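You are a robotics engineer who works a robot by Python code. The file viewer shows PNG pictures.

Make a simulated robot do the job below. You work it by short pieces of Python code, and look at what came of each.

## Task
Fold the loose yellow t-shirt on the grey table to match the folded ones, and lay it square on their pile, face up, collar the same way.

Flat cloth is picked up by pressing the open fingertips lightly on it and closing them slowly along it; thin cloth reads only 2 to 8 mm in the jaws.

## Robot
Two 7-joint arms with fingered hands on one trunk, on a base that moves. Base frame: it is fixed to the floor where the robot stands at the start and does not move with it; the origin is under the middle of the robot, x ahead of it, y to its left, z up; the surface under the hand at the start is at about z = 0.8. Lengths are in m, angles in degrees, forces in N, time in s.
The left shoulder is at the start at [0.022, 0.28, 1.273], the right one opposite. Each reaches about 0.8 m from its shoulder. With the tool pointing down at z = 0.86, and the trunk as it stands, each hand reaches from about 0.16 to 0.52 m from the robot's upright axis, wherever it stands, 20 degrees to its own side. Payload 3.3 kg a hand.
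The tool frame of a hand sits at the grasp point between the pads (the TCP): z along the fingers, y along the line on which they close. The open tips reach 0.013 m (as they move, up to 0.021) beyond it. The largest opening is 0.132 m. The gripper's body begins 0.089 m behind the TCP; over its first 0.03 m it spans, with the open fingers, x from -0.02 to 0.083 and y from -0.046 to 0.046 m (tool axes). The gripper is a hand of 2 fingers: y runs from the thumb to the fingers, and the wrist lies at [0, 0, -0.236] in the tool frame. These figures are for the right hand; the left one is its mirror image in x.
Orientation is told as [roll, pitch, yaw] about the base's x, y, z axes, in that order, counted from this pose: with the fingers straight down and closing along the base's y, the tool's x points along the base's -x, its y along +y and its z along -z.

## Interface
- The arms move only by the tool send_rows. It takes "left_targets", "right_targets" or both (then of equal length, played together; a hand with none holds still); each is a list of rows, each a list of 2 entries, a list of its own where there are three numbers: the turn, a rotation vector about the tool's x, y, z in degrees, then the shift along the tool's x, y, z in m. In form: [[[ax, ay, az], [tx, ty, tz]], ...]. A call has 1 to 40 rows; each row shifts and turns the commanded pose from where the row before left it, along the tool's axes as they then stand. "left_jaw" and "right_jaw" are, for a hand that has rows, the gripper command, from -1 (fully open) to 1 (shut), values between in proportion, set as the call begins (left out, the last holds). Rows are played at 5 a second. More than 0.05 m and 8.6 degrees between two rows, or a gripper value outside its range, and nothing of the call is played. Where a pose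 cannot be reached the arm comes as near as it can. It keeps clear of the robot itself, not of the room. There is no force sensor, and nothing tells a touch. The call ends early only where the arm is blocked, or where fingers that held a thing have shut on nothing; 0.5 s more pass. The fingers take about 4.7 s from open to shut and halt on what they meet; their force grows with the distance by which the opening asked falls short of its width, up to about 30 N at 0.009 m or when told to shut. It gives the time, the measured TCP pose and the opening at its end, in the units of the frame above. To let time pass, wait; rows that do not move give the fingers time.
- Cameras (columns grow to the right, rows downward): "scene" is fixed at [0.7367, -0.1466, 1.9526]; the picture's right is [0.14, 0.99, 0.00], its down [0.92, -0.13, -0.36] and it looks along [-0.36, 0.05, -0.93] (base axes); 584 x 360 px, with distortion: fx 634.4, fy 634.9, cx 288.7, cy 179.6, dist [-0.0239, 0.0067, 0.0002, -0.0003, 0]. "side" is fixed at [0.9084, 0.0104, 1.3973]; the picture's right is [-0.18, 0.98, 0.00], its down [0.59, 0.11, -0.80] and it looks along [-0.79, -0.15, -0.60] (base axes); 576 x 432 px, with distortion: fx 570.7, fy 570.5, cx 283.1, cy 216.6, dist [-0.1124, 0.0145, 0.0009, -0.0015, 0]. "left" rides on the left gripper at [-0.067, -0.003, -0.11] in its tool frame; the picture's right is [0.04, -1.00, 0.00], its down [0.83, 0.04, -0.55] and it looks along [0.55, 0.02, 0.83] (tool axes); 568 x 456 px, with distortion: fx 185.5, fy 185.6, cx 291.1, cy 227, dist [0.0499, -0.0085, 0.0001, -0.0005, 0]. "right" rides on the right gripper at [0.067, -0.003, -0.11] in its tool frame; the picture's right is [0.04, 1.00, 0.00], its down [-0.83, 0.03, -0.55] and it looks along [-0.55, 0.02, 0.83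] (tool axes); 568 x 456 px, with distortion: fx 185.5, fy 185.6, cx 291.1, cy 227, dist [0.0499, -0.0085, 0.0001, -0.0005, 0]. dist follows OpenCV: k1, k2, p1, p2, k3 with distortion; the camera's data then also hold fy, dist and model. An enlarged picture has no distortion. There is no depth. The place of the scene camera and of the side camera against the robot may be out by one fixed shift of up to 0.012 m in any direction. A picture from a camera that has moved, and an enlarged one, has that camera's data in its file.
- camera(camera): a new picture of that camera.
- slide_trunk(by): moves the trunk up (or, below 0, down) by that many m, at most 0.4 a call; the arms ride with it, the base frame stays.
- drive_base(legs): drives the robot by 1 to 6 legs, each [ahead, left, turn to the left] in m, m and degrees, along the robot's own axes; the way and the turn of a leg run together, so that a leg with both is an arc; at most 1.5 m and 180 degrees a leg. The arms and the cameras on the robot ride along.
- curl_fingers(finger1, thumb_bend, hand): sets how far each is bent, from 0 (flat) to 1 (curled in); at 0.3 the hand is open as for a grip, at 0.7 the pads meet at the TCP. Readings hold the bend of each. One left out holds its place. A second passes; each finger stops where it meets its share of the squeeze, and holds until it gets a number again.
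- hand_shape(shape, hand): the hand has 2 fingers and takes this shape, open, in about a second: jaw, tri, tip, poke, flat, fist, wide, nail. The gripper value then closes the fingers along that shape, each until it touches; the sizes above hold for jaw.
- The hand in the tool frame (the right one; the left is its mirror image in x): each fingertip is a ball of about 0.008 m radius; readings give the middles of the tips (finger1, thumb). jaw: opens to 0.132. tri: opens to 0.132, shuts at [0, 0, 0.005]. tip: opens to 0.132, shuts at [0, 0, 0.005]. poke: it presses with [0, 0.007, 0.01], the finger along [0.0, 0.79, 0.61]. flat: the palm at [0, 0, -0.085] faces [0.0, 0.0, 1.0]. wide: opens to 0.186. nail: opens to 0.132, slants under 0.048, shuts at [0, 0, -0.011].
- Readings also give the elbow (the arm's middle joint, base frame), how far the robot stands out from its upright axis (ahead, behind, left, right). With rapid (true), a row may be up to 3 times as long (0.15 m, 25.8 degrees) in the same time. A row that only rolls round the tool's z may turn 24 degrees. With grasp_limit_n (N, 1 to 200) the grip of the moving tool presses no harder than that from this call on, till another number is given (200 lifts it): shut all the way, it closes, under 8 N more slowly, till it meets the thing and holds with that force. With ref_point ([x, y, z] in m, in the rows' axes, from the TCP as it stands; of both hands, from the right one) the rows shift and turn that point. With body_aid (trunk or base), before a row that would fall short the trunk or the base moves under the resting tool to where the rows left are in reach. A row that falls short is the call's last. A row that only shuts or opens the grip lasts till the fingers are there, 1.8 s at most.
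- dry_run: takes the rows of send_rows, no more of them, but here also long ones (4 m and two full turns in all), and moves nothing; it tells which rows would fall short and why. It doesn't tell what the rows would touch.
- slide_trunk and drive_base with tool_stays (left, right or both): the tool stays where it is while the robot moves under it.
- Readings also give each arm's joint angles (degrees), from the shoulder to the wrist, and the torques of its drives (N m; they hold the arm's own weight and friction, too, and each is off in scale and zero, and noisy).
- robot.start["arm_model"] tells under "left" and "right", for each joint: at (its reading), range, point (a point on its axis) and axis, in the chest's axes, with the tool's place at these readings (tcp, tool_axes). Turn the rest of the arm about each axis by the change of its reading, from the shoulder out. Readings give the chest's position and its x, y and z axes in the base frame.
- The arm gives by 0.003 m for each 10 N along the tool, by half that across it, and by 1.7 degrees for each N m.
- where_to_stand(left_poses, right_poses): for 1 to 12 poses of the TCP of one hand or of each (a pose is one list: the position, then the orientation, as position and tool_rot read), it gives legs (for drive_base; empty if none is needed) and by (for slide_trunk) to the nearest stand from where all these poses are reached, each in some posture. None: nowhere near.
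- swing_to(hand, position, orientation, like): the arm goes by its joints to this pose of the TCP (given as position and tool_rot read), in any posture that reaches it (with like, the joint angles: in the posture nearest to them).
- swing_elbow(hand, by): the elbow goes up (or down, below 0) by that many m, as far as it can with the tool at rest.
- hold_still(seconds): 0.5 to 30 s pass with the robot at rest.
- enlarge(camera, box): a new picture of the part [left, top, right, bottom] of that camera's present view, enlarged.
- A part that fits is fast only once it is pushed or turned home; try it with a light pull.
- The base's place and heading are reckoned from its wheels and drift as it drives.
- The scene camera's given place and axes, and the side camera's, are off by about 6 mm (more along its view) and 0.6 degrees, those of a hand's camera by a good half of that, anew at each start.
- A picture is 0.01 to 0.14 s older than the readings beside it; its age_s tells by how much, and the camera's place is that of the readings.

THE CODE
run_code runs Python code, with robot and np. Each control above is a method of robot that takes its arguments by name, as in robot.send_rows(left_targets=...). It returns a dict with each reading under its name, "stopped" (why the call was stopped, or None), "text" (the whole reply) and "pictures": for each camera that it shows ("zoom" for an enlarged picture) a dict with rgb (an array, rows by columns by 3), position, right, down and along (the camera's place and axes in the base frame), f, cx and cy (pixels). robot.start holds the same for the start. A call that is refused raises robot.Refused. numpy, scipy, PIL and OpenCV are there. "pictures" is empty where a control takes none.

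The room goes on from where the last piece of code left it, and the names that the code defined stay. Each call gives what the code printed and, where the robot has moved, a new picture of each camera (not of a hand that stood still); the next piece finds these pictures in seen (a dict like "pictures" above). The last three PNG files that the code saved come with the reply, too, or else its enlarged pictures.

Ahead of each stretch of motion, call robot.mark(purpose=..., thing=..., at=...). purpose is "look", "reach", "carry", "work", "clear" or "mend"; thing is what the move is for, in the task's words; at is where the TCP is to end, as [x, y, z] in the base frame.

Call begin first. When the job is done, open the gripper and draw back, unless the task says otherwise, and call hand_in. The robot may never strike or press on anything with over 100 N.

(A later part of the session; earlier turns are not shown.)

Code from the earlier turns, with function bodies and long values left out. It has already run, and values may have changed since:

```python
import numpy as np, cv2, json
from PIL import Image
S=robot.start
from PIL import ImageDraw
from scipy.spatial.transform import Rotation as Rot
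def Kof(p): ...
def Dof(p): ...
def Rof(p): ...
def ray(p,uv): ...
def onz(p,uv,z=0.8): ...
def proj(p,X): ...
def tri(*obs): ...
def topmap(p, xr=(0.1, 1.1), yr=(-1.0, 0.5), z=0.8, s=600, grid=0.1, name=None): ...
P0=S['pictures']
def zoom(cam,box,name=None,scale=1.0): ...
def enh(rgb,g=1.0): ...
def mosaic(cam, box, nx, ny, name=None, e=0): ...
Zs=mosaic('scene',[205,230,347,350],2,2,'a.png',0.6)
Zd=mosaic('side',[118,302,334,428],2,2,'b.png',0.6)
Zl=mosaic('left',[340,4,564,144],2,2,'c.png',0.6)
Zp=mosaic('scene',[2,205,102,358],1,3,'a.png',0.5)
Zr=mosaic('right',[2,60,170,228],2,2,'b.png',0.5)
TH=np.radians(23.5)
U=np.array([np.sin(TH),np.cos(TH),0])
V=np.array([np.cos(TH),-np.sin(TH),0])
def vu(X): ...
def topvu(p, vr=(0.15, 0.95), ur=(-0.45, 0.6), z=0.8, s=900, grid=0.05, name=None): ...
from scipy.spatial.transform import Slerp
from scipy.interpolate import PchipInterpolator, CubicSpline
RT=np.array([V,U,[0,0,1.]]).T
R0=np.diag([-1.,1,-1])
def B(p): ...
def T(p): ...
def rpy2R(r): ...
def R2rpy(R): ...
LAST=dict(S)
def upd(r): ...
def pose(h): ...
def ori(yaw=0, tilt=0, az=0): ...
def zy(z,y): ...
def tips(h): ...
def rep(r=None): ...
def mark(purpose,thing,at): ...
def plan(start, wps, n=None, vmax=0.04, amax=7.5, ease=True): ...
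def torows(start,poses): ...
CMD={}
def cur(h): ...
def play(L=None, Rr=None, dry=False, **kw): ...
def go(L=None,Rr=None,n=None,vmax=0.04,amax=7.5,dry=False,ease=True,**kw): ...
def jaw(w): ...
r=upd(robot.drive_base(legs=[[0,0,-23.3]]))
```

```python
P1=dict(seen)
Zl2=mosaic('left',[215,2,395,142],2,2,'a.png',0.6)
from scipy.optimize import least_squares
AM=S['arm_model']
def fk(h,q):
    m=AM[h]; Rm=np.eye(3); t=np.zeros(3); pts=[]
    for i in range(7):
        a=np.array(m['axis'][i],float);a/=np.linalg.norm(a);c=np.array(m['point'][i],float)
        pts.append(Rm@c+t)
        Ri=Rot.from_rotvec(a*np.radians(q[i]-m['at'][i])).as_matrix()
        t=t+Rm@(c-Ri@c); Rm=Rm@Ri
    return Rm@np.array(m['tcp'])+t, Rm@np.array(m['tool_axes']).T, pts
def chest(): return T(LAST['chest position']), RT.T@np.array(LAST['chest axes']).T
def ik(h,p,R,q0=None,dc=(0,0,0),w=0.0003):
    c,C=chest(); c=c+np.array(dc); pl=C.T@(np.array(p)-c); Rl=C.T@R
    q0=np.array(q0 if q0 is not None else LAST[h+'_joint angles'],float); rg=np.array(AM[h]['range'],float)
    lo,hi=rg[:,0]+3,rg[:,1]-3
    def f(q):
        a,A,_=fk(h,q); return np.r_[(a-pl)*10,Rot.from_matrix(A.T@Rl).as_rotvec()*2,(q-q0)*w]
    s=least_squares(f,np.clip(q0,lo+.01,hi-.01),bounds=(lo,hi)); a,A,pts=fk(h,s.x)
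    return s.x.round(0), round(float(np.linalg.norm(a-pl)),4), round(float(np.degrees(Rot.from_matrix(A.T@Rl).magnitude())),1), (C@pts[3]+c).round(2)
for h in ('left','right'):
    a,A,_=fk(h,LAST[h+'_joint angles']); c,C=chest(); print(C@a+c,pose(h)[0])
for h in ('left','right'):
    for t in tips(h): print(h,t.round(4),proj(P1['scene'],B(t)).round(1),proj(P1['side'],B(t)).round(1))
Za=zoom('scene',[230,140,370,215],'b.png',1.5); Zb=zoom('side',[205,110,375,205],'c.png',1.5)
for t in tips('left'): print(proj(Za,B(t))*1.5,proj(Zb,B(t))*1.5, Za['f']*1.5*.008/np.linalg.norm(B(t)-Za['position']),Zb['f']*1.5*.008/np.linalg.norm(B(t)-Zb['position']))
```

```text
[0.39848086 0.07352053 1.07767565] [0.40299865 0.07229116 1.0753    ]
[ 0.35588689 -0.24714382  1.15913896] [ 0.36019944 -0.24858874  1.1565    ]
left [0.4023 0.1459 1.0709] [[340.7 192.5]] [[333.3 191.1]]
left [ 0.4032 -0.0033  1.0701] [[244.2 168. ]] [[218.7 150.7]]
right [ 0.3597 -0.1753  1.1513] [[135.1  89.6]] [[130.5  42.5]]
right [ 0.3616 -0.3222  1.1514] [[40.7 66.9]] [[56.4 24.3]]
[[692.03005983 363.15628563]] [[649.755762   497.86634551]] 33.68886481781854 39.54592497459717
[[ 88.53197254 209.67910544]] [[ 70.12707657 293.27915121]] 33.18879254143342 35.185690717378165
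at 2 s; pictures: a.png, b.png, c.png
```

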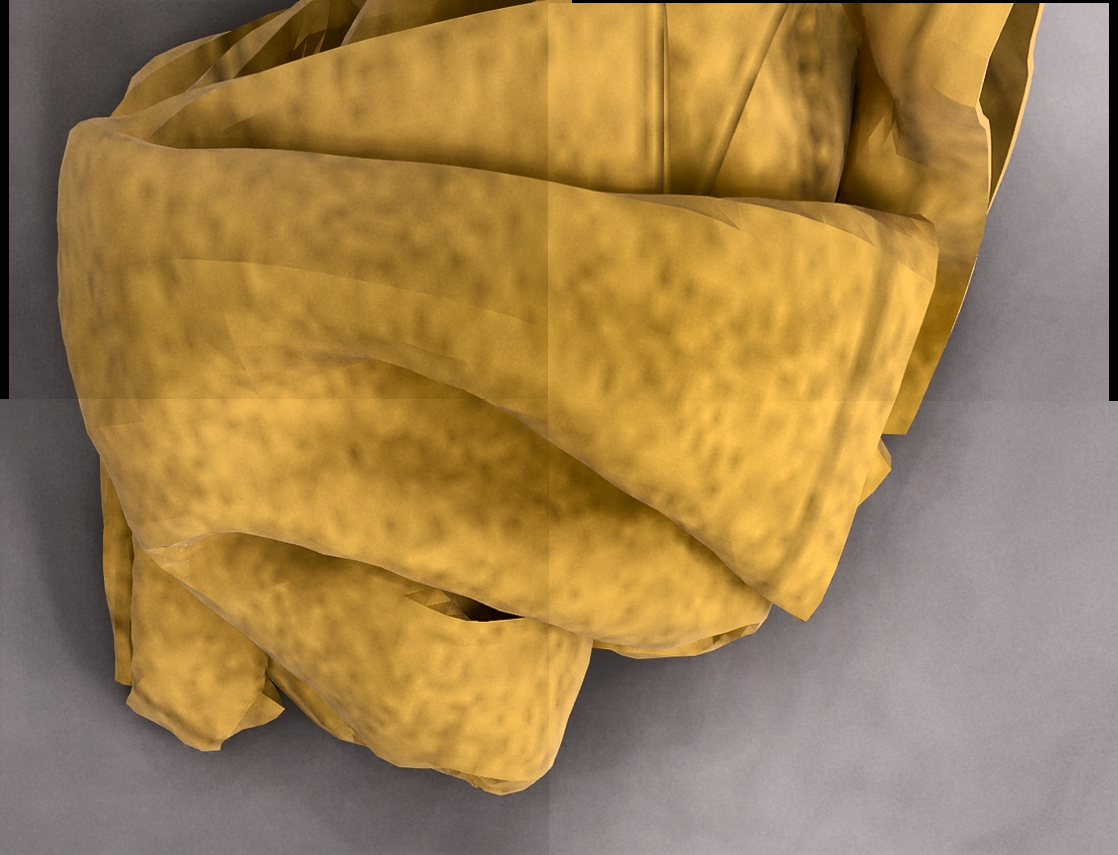

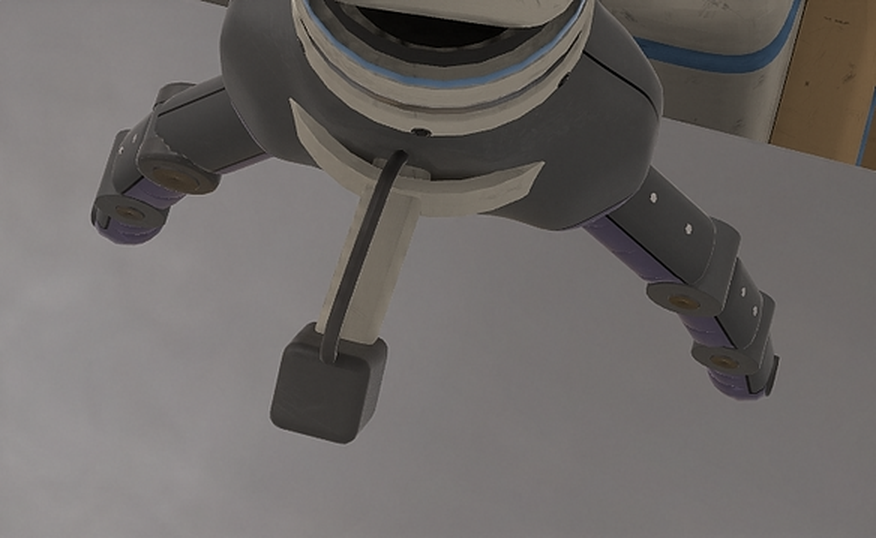

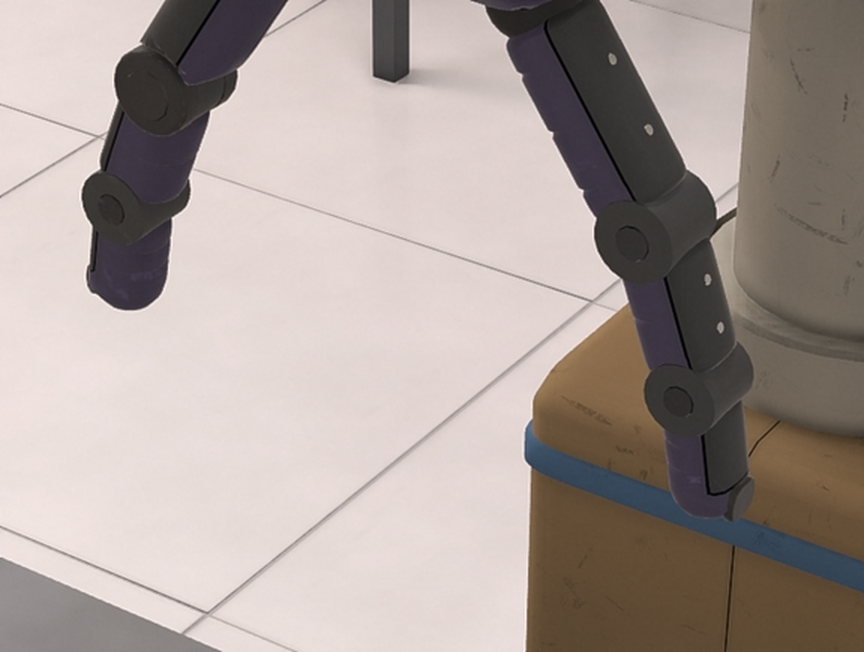

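```python
def tipsB(st,h):
    R=rpy2R(st[h+'_tool_rot']); return [np.array(st[h+'_position'])+R@np.array(t) for t in st[h+'_fingertips']]
def crops(items,name,half=16,k=8):
    W=Image.new('RGB',(2*half*k*4,2*half*k*((len(items)+3)//4)))
    for i,(p,X) in enumerate(items):
        uv=proj(p,X)[0]; x0,y0=int(round(uv[0]))-half,int(round(uv[1]))-half
        I=Image.fromarray(p['rgb']).crop((x0,y0,x0+2*half,y0+2*half)).resize((2*half*k,2*half*k),Image.BICUBIC)
        d=ImageDraw.Draw(I); r=p['f']*.008/np.linalg.norm(X-p['position'])*k; cx,cy=(uv[0]-x0+.5)*k,(uv[1]-y0+.5)*k
        d.ellipse([cx-r,cy-r,cx+r,cy+r],outline=(0,255,0)); d.text((2,2),'%d (%.1f,%.1f)'%(i,*uv),fill=(255,0,0))
        W.paste(I,((i%4)*2*half*k,(i//4)*2*half*k))
    W.save(name)
T0=tipsB(S,'left')+tipsB(S,'right'); T1=tipsB(LAST,'left')+tipsB(LAST,'right')
items=[(P0['scene'],X) for X in T0]+[(P0['side'],X) for X in T0]+[(P1['scene'],X) for X in T1]+[(P1['side'],X) for X in T1]
crops(items,'a.png')
```

```text
at 2 s; pictures: a.png
```

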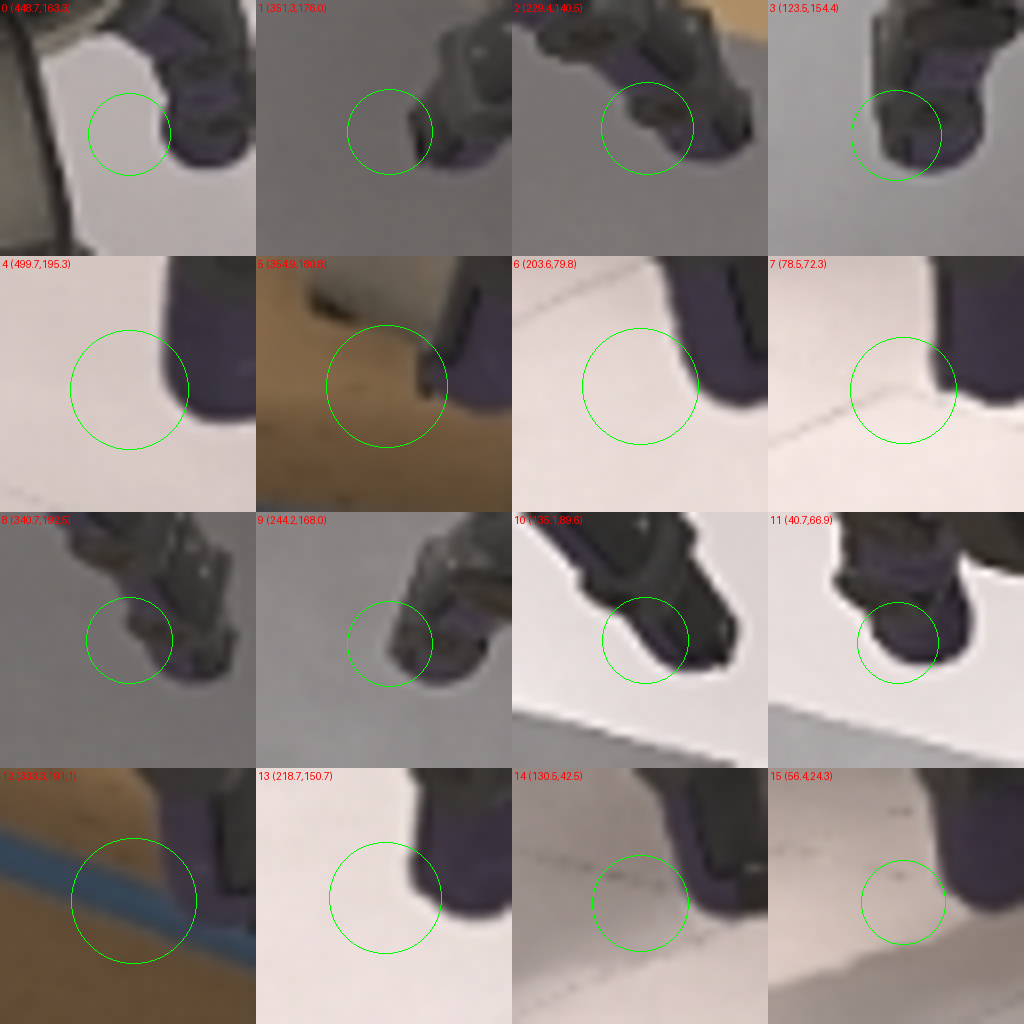

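```python
offs=[(9.7,-1),(8.5,-.7),(7.4,-1.6),(4.9,-1),(11.8,-3.4),(12.5,-4),(12.7,-4.6),(12.1,-4.8),(7.9,.2),(6.1,-.1),(5.9,-1.6),(3.4,-2.6),(12.3,-4),(11.1,-4.5),(11.9,-4.4),(11.5,-4.1)]
names=['scene']*4+['side']*4+['scene']*4+['side']*4
KN=[(n,p,X,proj(p,X)[0]+o,0.6) for n,(p,X),o in zip(names,items,offs)]
# hand cameras see their own fingertips
Zh={h:[zoom(h,b) for b in ([145,185,215,245],[360,185,430,245])] for h in ('left','right')}
W=Image.new('RGB',(1140,980))
for i,h in enumerate(('left','right')):
    for j,z in enumerate(Zh[h]):
        I=Image.fromarray(z['rgb']); d=ImageDraw.Draw(I)
        for X in tipsB(LAST,h):
            c=proj(z,X)[0]; rr=z['f']*.008/((X-z['position'])@z['along']); d.ellipse([c[0]-rr,c[1]-rr,c[0]+rr,c[1]+rr],outline=(0,255,0))
        W.paste(I,(j*570,i*490))
W.save('a.png')
FE=[[('scene',Zs,(306,71)),('side',Zd,(468,80)),('left',Zl,(600,658)),('left',Zl2,(808,620))],
    [('scene',Zs,(344,385)),('side',Zd,(338,343)),('left',Zl,(879,160))],
    [('scene',Zs,(860,212)),('side',Zd,(1096,472)),('left',Zl,(42,458)),('left',Zl2,(126,703))],
    [('scene',Zs,(863,233)),('side',Zd,(1092,505)),('left',Zl,(43,436)),('left',Zl2,(115,681))],
    [('scene',Zs,(275,656)),('side',Zd,(127,751))],
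    [('scene',Zp,(96,118)),('right',Zr,(507,238))],
    [('scene',Zp,(266,280)),('right',Zr,(742,374))],
    [('scene',P0['scene'],(573,213)),('left',P0['left'],(87,132)),('left',P1['left'],(86,229)),('right',P0['right'],(566,179))],
    [('side',P0['side'],(34,130)),('right',P1['right'],(16,33))]]
CAL={k:np.zeros(6) for k in ('scene','side','left','right')}
def fix(p,cam,c=None):
    c=CAL[cam] if c is None else c; R=Rof(p); q=dict(p); R2=Rot.from_rotvec(c[3:]).as_matrix()@R
    q['position']=np.array(p['position'])+R.T@c[:3]; q['right'],q['down'],q['along']=R2; return q
def bundle():
    cams=list(CAL); X0=[tri(*[(p,uv) for _,p,uv in f])[0] for f in FE]
    def res(x):
        cs={k:x[6*i:6*i+6] for i,k in enumerate(cams)}; Xs=x[24:].reshape(-1,3); r=[]
        for n,p,X,uv,sg in KN: r+=list((proj(fix(p,n,cs[n]),X)[0]-uv)/sg)
        for f,X in zip(FE,Xs):
            for n,p,uv in f: r+=list((proj(fix(p,n,cs[n]),X)[0]-uv)/(3 if p['f']>700 else 1))
        for k in cams:
            sp,sr=(0.009,0.008) if k in('scene','side') else (0.0025,0.005)
            r+=list(cs[k][:3]/sp)+list(cs[k][3:]/sr)
        return np.array(r)
    s=least_squares(res,np.r_[np.zeros(24),np.ravel(X0)],loss='soft_l1',x_scale=0.01)
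    for i,k in enumerate(cams): CAL[k]=s.x[6*i:6*i+6]; print(k,CAL[k][:3].round(4),np.degrees(CAL[k][3:]).round(2))
    print('rms',np.sqrt(np.mean(s.fun**2)),np.abs(s.fun).max())
    for X in s.x[24:].reshape(-1,3): print(vu(X))
bundle()
```

```text
scene [-0.0096 -0.0015  0.0139] [0.14 0.07 0.05]
side [-0.0102  0.0039 -0.0009] [0.07 0.24 0.27]
left [ 0.0011 -0.0005  0.0019] [-0.01 -0.27 -0.05]
right [-0.0001  0.0017 -0.0007] [ 0.11 -0.17  0.1 ]
rms 0.5197217774291297 1.6591345242523137
[ 0.4597 -0.0141  0.8515]
[0.5563 0.0308 0.8775]
[0.4454 0.1669 0.8105]
[0.4509 0.1695 0.8062]
[0.6304 0.0266 0.8095]
[ 0.5305 -0.4254  0.838 ]
[ 0.5593 -0.3697  0.7931]
[0.2259 0.5646 0.8012]
[ 0.2286 -0.7245  0.7995]
at 2 s; pictures: a.png
```

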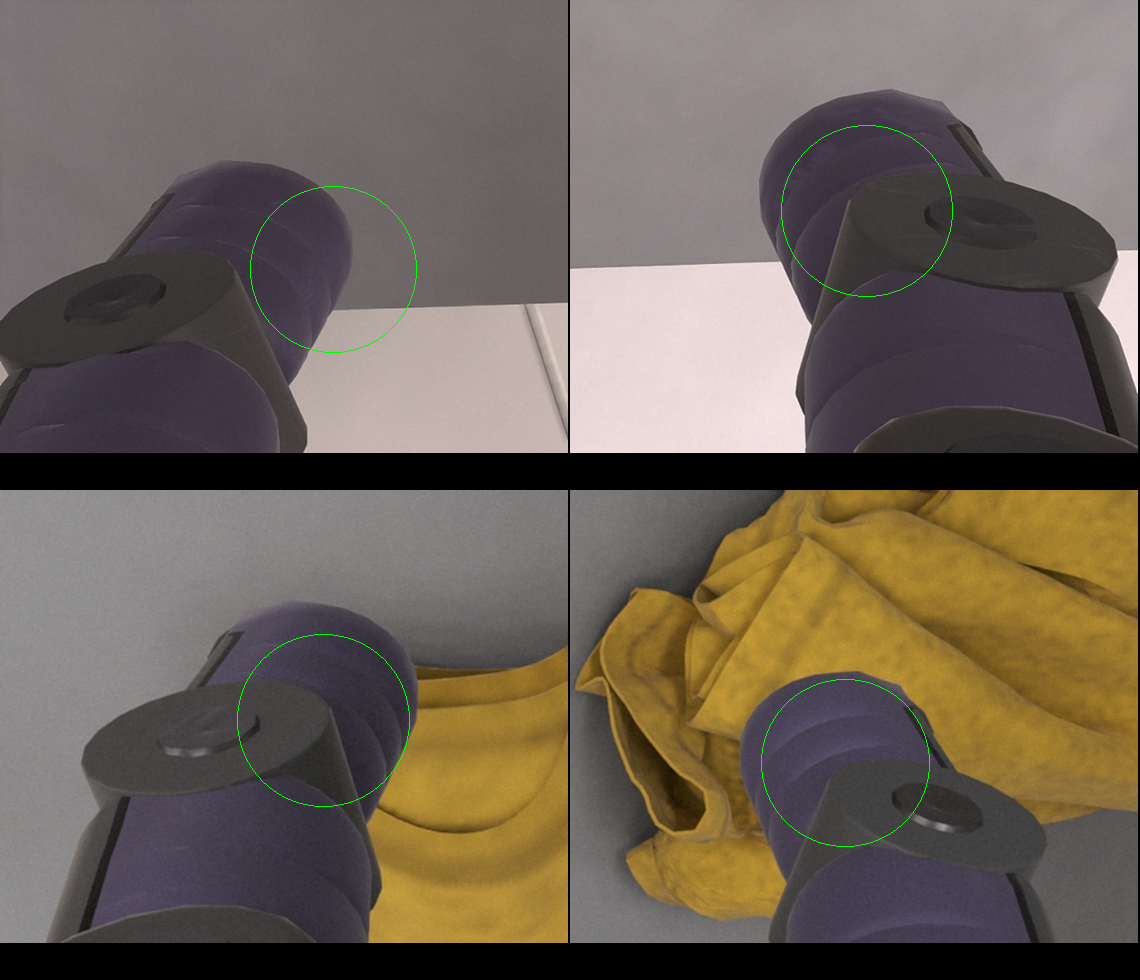

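```python
Zr2=mosaic('right',[352,165,462,245],2,2,'a.png',0.6)
def F(cam): return fix(seen[cam],cam)
def ft(*obs):
    X,e=tri(*[(fix(p,n),uv) for n,p,uv in obs]); return vu(X),e
def fz(n,p,uv,z=0.803): return vu(onz(fix(p,n),uv,z))
print(ft(('scene',Zs,(190,245)),('side',Zd,(245,215)),('left',Zl2,(936,235))))
for nm,p,R in [('L hem',[0.47,-0.005,0.85],ori(90,10,-30)),('L hem2',[0.47,-0.005,0.85],ori(90,20,-30)),('L up',[0.45,0.05,1.35],zy([0.6,-0.7,-0.3],[-0.7,-0.6,0]))]:
    print(nm,ik('left',p,R))
```

```text
(array([ 0.5256, -0.0311,  0.8534]), [0.0027, 0.0015, 0.0019])
L hem (array([  80.,  -20., -116.,   35.,  -60.,    7.,  -30.]), 0.0021, 0.8, array([0.28, 0.16, 1.21]))
L hem2 (array([  79.,   -8., -108.,   59.,  -54.,  -13.,  -24.]), 0.0, 0.0, array([0.3 , 0.22, 1.21]))
L up (array([118.,  43., -78., 120., -46.,  -9.,  39.]), 0.0, 0.0, array([0.22, 0.46, 1.39]))
at 2 s; pictures: a.png
```

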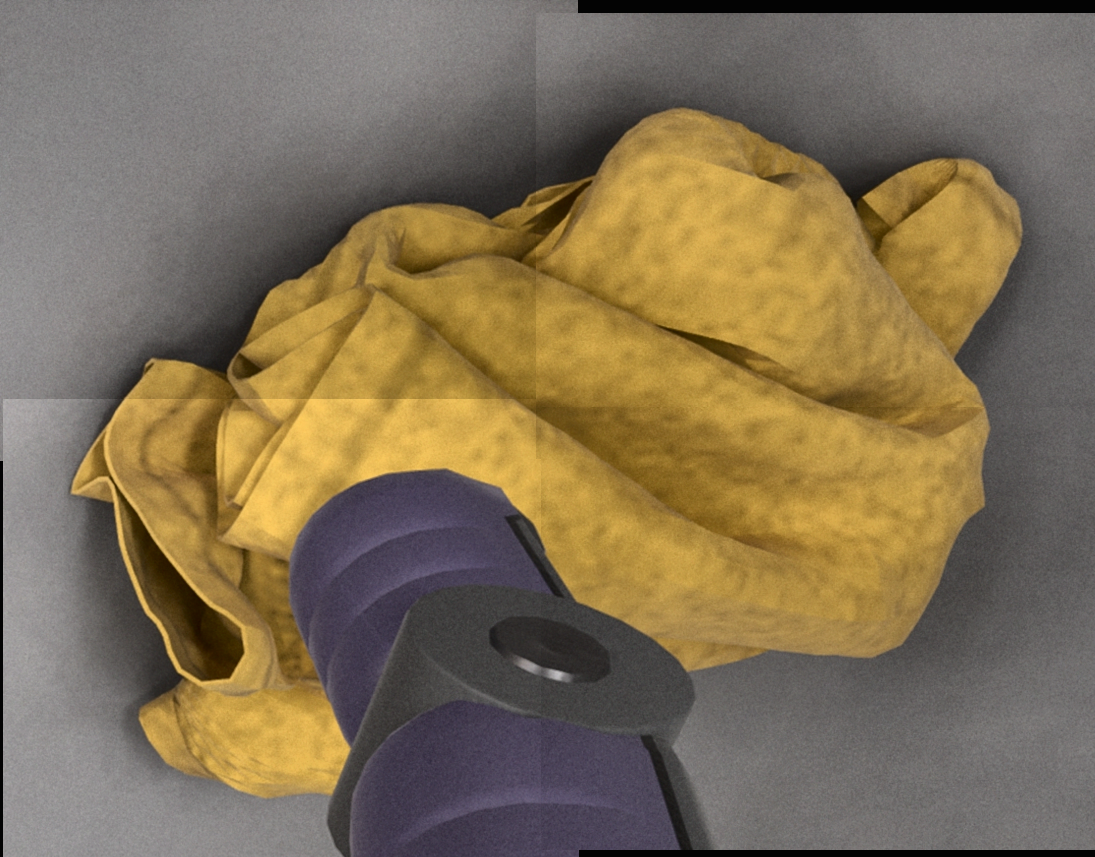

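```python
print(ft(('scene',Zs,(306,71)),('side',Zd,(468,80)),('left',Zl2,(808,620)),('right',Zr2,(372,285))))
print(ft(('left',Zl2,(765,620)),('right',Zr2,(380,262))))
Rg=ori(90,20,-35)
pg=np.array([0.468,-0.002,0.856])
mark('reach','hem corner of the loose t-shirt',pg)
r=go(L=[(pg-Rg[:,2]*0.12,ori(75,16,-35)),(pg-Rg[:,2]*0.05,Rg)],left_jaw=jaw(0.05)); rep(r); print(LAST['left_fingertips'],tips('left'))
```

```text
(array([ 0.4584, -0.0147,  0.8495]), [0.0008, 0.002, 0.0016, 0.0028])
(array([ 0.4578, -0.0061,  0.8337]), [0.0023, 0.0023])
left rows 15 err [-0.0005  0.0002  0.0002] 0.2 w 0.0494
left vuz [0.4535 0.008  0.9032] z [ 0.28 -0.2  -0.94] y [-0.96 -0.03 -0.28] w 0.0494 q [88.6, -0.6, -107.4, 78.0, -57.9, -12.4, -12.7] elb [0.31 0.25 1.25]
right vuz [ 0.3601 -0.2492  1.1566] z [-0.  0. -1.] y [-0.01  1.    0.  ] w 0.132 q [143.9, 28.5, -123.7, 108.9, -71.1, 41.4, 73.4] elb [ 0.2  -0.4   1.48]
t 5.3 base [ 0.002  -0.0004] 0.1 chest [ 7.000e-03 -1.000e-03  1.272e+00] [0.51, 0.3, 0.34, 0.47]
[[-0.0002, 0.0318, 0.0049], [-0.0007, -0.0322, 0.005]] [array([0.42440752, 0.00640547, 0.88959754]), array([0.48583464, 0.00855226, 0.9074402 ])]
at 5 s; pictures: scene, left, side
```

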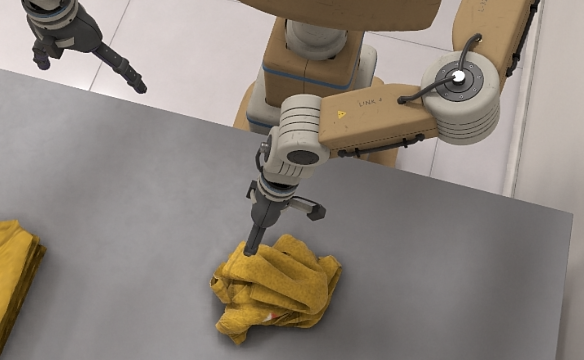

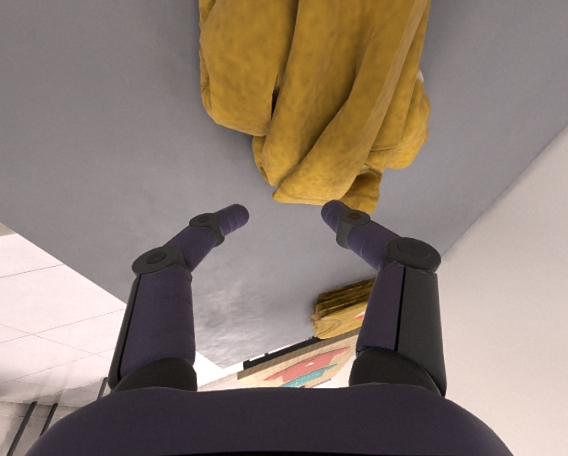

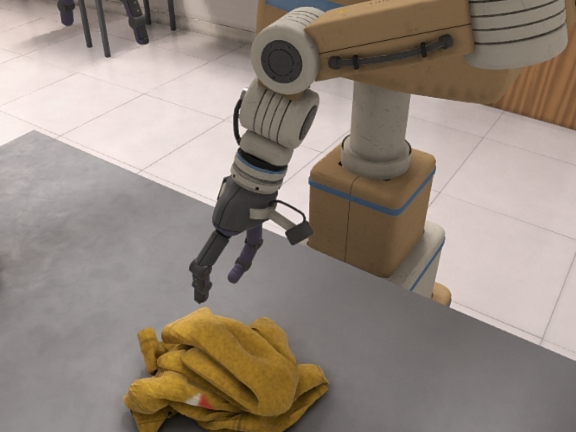

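```python
pg=np.array([0.469,0.001,0.854])
r=go(L=[(pg,Rg)],vmax=0.02)
def shut(hs,w=None,n=1,**kw):
    d={h:[cur(h)]*n for h in hs}
    return play(d.get('left'),d.get('right'),**{h+'_jaw':(1.0 if w is None else jaw(w)) for h in hs},**kw)
r=shut(['left'],n=2); rep(r); print(LAST['left_fingertips'])
zoom('left',[200,120,380,260],'a.png',1.3); zoom('side',[130,260,290,380],'b.png',1.3)
```

```text
left rows 5 err [-0.0012  0.0005  0.0015] 0.2 w 0.0494
left rows 2 err [-0.001   0.0005  0.0015] 0.2 w 0.0
left vuz [0.468  0.0015 0.8555] z [ 0.28 -0.2  -0.94] y [-0.96 -0.02 -0.28] w 0.0 q [82.5, -4.5, -111.3, 65.8, -51.5, -11.2, -20.0] elb [0.3  0.23 1.22]
right vuz [ 0.3602 -0.2493  1.1565] z [-0.  0. -1.] y [-0.01  1.    0.  ] w 0.132 q [143.9, 28.5, -123.7, 108.9, -71.1, 41.4, 73.4] elb [ 0.2  -0.4   1.48]
t 10.1 base [ 0.002  -0.0004] 0.1 chest [ 7.000e-03 -1.000e-03  1.272e+00] [0.51, 0.3, 0.34, 0.47]
[[0.0006, 0.009, 0.006], [0.0003, -0.007, 0.0062]]
at 11 s; pictures: scene, left, side, a.png, b.png
```

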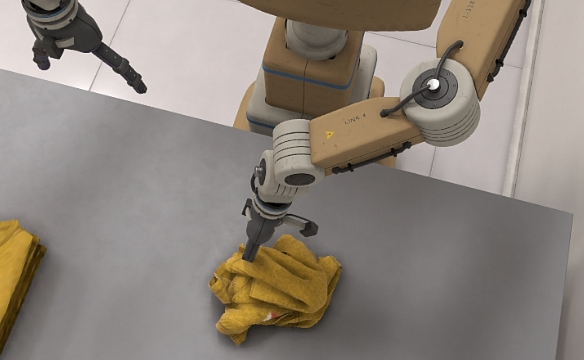

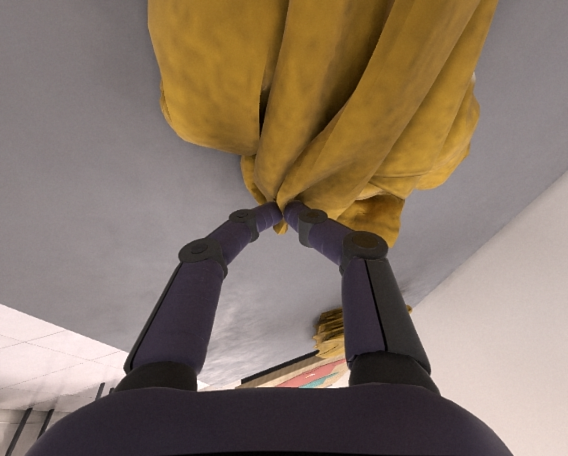

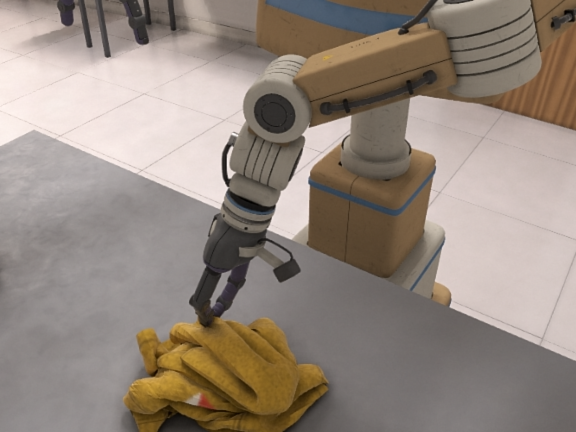

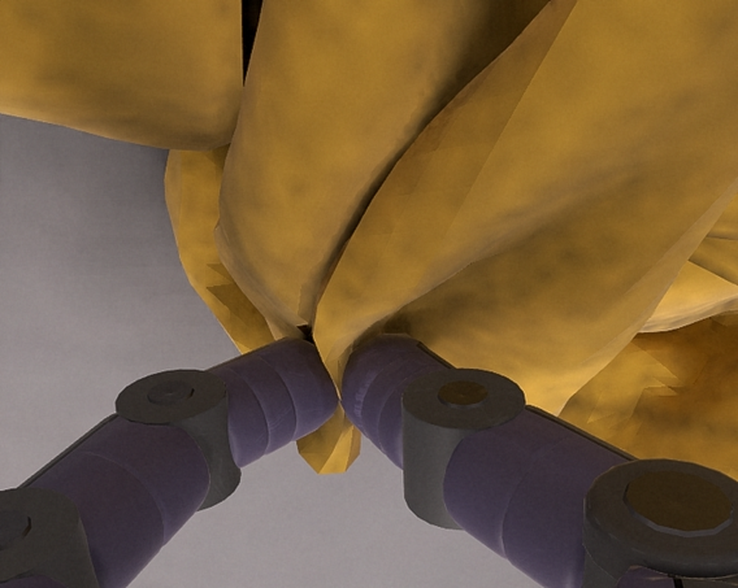

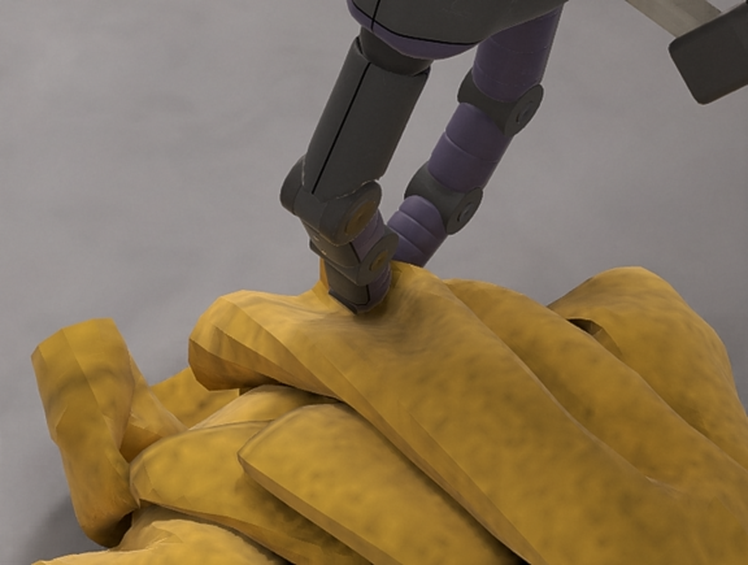

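```python
Rup=zy([0.62,-0.68,-0.38],[-0.74,-0.67,0])
pup=np.array([0.46,0.06,1.42])
print(ik('left',pup,Rup))
mark('work','loose yellow t-shirt: lift it out of its heap',pup)
r=go(L=[([0.465,0.02,0.95],ori(88,25,-38)),([0.46,0.06,1.2],zy([0.5,-0.5,-0.7],[-0.8,-0.5,-0.1])),(pup,Rup)],vmax=0.04); rep(r)
```

```text
(array([122.,  34., -65., 102., -65.,   2.,  35.]), 0.0, 0.0, array([0.23, 0.43, 1.42]))
left rows 17 err [-0.0026  0.002   0.0016] 0.2 w 0.0
left vuz [0.4574 0.062  1.4216] z [ 0.62 -0.68 -0.38] y [-0.74 -0.67 -0.  ] w 0.0 q [125.2, 35.8, -68.5, 103.3, -62.5, 3.2, 37.4] elb [0.22 0.43 1.42]
right vuz [ 0.3602 -0.2481  1.1567] z [-0. -0. -1.] y [-0.01  1.   -0.  ] w 0.132 q [143.8, 28.4, -123.8, 108.8, -71.1, 41.3, 73.3] elb [ 0.2  -0.4   1.48]
t 15.2 base [ 0.002  -0.0004] 0.1 chest [0.007 0.    1.272] [0.48, 0.3, 0.5, 0.47]
at 15 s; pictures: scene, left, side
```

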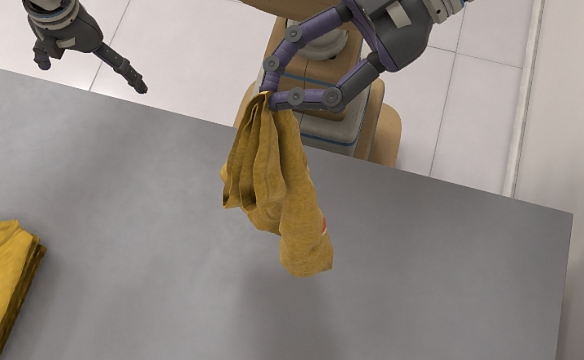

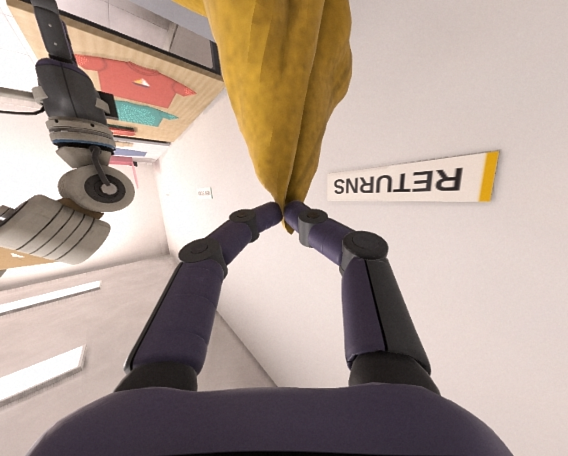

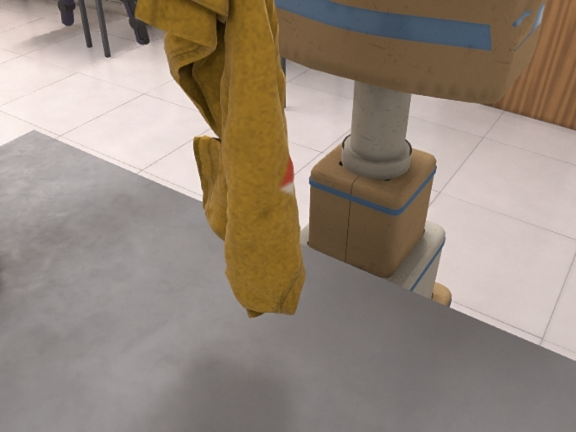

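```python
Za=mosaic('scene',[205,80,350,285],2,3,'a.png',0.6)
Zb=mosaic('side',[120,2,320,325],2,3,'b.png',0.6)
r=robot.camera(camera='right'); Image.fromarray(r['pictures']['right']['rgb']).resize((852,684),Image.LANCZOS).save('c.png')
```

```text
at 19 s; pictures: a.png, b.png, c.png
```

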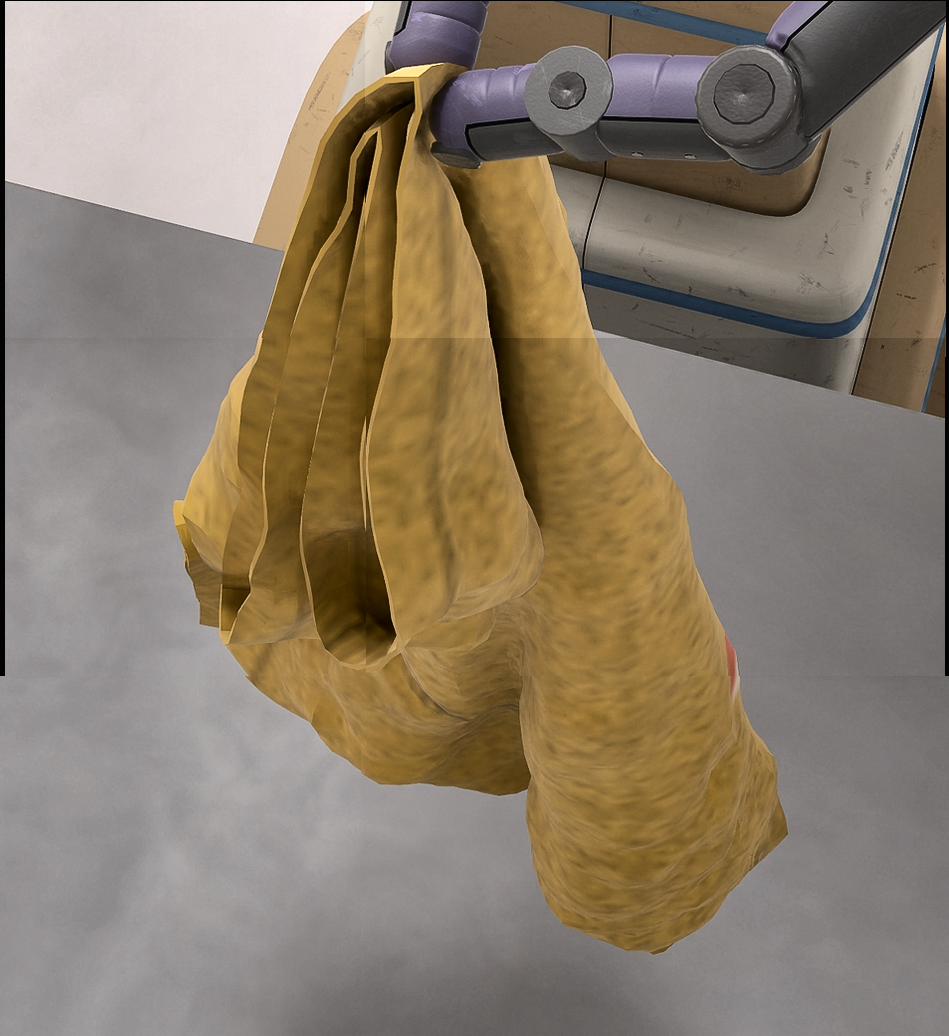

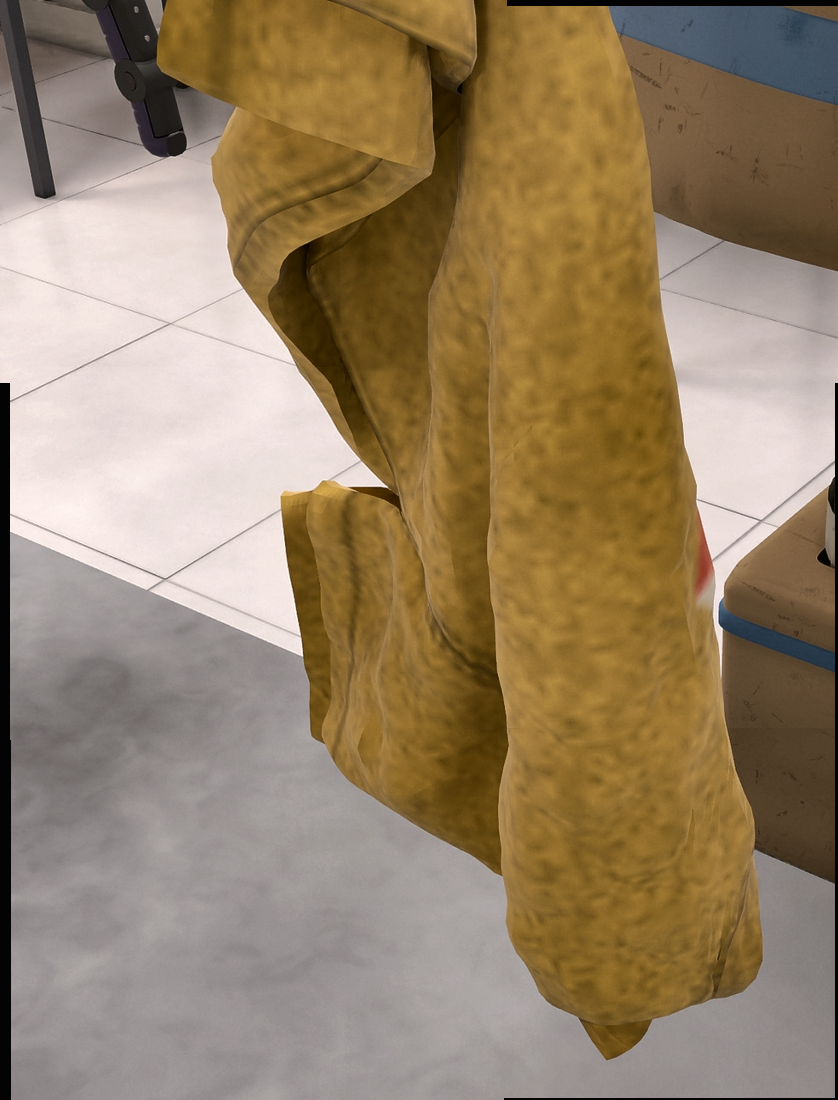

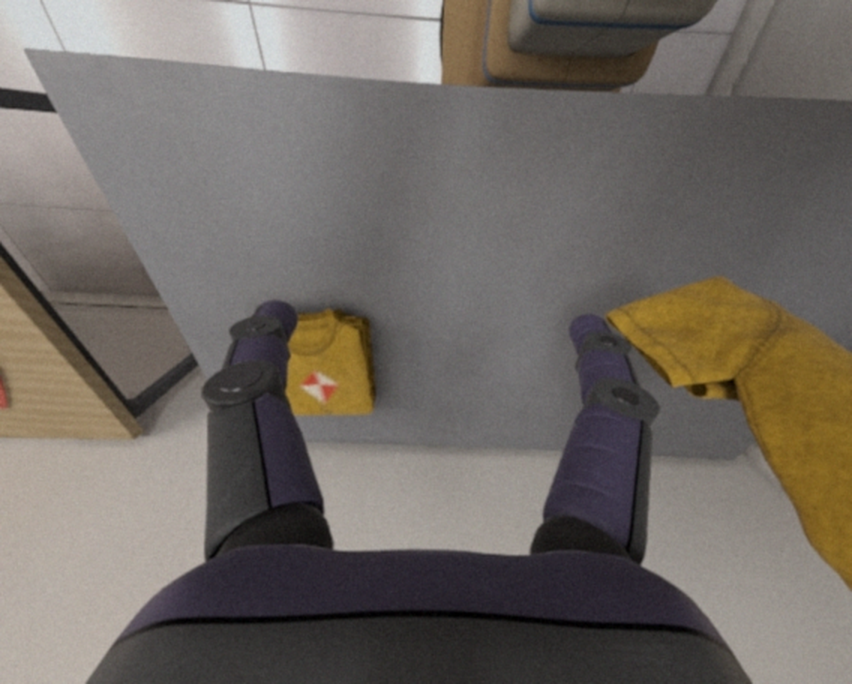

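```python
def epi(nA,pA,uv,nB,pB,zs):
    for z in zs:
        X=onz(fix(pA,nA),uv,z); print('  z',z,vu(X),proj(fix(pB,nB),X)[0].round(0))
for uv in [(225,640),(360,665),(176,503),(200,625),(655,952)]:
    print(uv); epi('scene',Za,uv,'side',Zb,[1.3,1.25,1.2,1.15,1.1,1.05,1.0,0.95])
```

```text
(225, 640)
  z 1.3 [0.5401 0.0257 1.3   ] [ 111. -129.]
  z 1.25 [0.5253 0.0161 1.25  ] [164.  78.]
  z 1.2 [0.5104 0.0065 1.2   ] [207. 248.]
  z 1.15 [ 0.4955 -0.0031  1.15  ] [243. 391.]
  z 1.1 [ 0.4807 -0.0127  1.1   ] [274. 512.]
  z 1.05 [ 0.4658 -0.0222  1.05  ] [301. 615.]
  z 1.0 [ 0.451  -0.0318  1.    ] [324. 705.]
  z 0.95 [ 0.4361 -0.0414  0.95  ] [344. 784.]
(360, 665)
  z 1.3 [0.5377 0.0551 1.3   ] [ 218. -113.]
  z 1.25 [0.5226 0.0479 1.25  ] [269. 100.]
  z 1.2 [0.5075 0.0406 1.2   ] [311. 275.]
  z 1.15 [0.4925 0.0333 1.15  ] [347. 420.]
  z 1.1 [0.4774 0.026  1.1   ] [377. 544.]
  z 1.05 [0.4624 0.0188 1.05  ] [402. 650.]
  z 1.0 [0.4473 0.0115 1.    ] [424. 742.]
  z 0.95 [0.4323 0.0042 0.95  ] [444. 822.]
(176, 503)
  z 1.3 [0.513  0.0058 1.3   ] [ 138. -163.]
  z 1.25 [ 0.4961 -0.0054  1.25  ] [187.  33.]
  z 1.2 [ 0.4791 -0.0165  1.2   ] [227. 194.]
  z 1.15 [ 0.4621 -0.0277  1.15  ] [261. 329.]
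  z 1.1 [ 0.4451 -0.0388  1.1   ] [290. 444.]
  z 1.05 [ 0.4281 -0.0499  1.05  ] [315. 543.]
  z 1.0 [ 0.4112 -0.0611  1.    ] [336. 629.]
  z 0.95 [ 0.3942 -0.0722  0.95  ] [355. 704.]
(200, 625)
  z 1.3 [0.5384 0.0195 1.3   ] [  97. -134.]
  z 1.25 [0.5234 0.0094 1.25  ] [150.  71.]
  z 1.2 [ 5.084e-01 -7.000e-04  1.200e+00] [193. 240.]
  z 1.15 [ 0.4933 -0.0107  1.15  ] [229. 381.]
  z 1.1 [ 0.4783 -0.0208  1.1   ] [260. 501.]
  z 1.05 [ 0.4633 -0.0309  1.05  ] [287. 604.]
  z 1.0 [ 0.4483 -0.0409  1.    ] [310. 694.]
  z 0.95 [ 0.4333 -0.051   0.95  ] [330. 772.]
(655, 952)
  z 1.3 [0.5807 0.1319 1.3   ] [361.  -5.]
  z 1.25 [0.569  0.1306 1.25  ] [417. 243.]
  z 1.2 [0.5574 0.1293 1.2   ] [462. 445.]
  z 1.15 [0.5457 0.1281 1.15  ] [500. 612.]
  z 1.1 [0.534  0.1268 1.1   ] [532. 752.]
  z 1.05 [0.5223 0.1255 1.05  ] [559. 873.]
  z 1.0 [0.5106 0.1242 1.    ] [582. 976.]
  z 0.95 [0.4989 0.1229 0.95  ] [ 603. 1067.]
at 19 s; pictures: none, as the robot has not moved
```

```python
Rr1=zy([0.5,0.85,-0.15],[-0.86,0.5,0]); pr1=np.array([0.44,-0.10,1.20])
print(ik('right',pr1,Rr1))
mark('reach','hem corner of the hanging t-shirt',pr1)
r=go(Rr=[(pr1,Rr1)],right_jaw=jaw(0.06)); rep(r)
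Zc=mosaic('right',[170,2,420,330],2,3,'a.png',0.6)
```

```text
(array([ 107.,   61., -120.,  127.,    9.,   -4.,   -2.]), 0.0, 0.0, array([ 0.18, -0.52,  1.31]))
right rows 16 err [-0.0014 -0.0002  0.0014] 0.1 w 0.0598
left vuz [0.4573 0.0611 1.4215] z [ 0.62 -0.68 -0.38] y [-0.74 -0.67 -0.  ] w 0.0 q [125.1, 35.8, -68.5, 103.4, -62.5, 3.1, 37.5] elb [0.22 0.43 1.42]
right vuz [ 0.4386 -0.1002  1.2014] z [ 0.5   0.85 -0.15] y [-0.86  0.51 -0.  ] w 0.0598 q [105.7, 62.5, -117.1, 128.5, 6.6, -5.2, -2.4] elb [ 0.18 -0.53  1.3 ]
t 22.8 base [ 0.002  -0.0004] 0.1 chest [ 0.006 -0.     1.272] [0.48, 0.3, 0.5, 0.6]
at 23 s; pictures: scene, right, side, a.png
```

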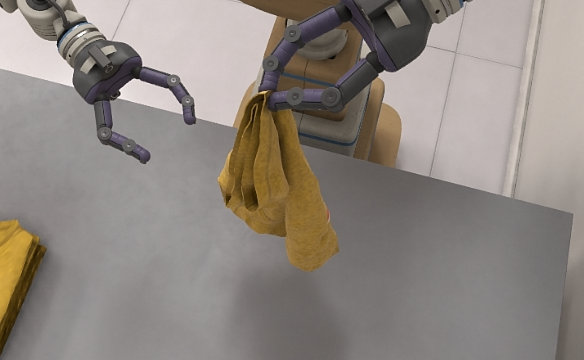

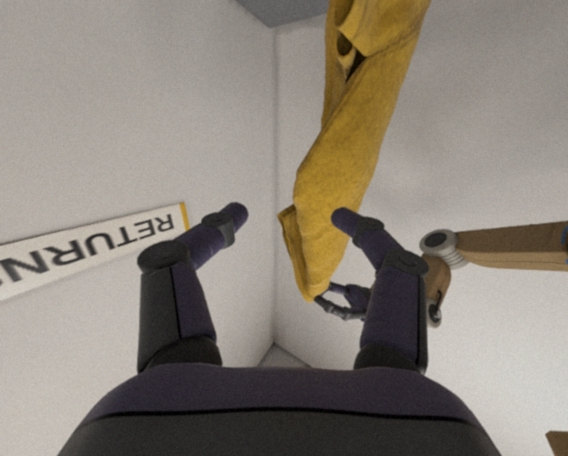

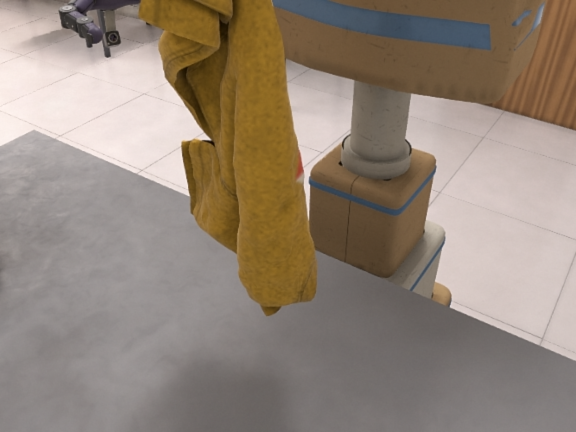

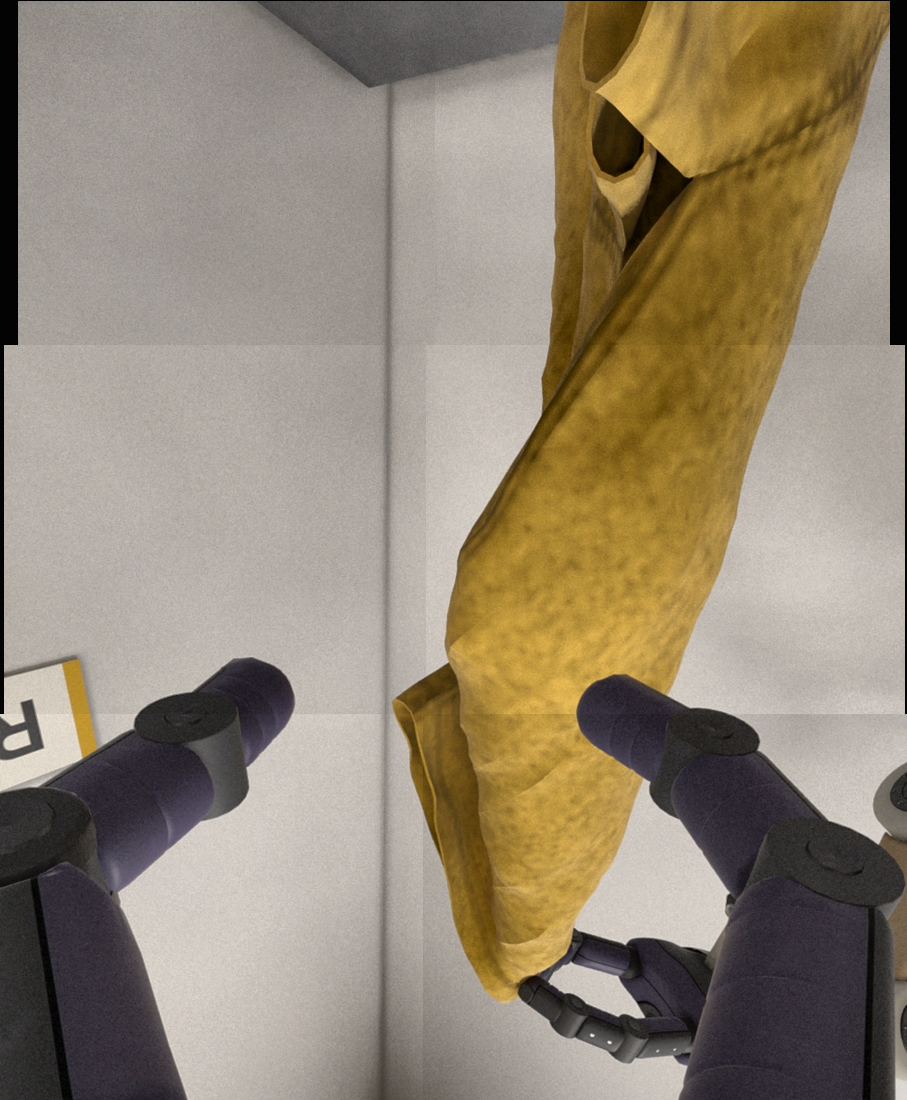

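```python
Za=mosaic('scene',[210,130,300,230],2,2,'a.png',0.7)
Zb=mosaic('side',[130,2,270,130],2,2,'b.png',0.7)
Zc=mosaic('right',[262,150,342,270],1,2,'c.png',0.7)
```

```text
at 23 s; pictures: a.png, b.png, c.png
```

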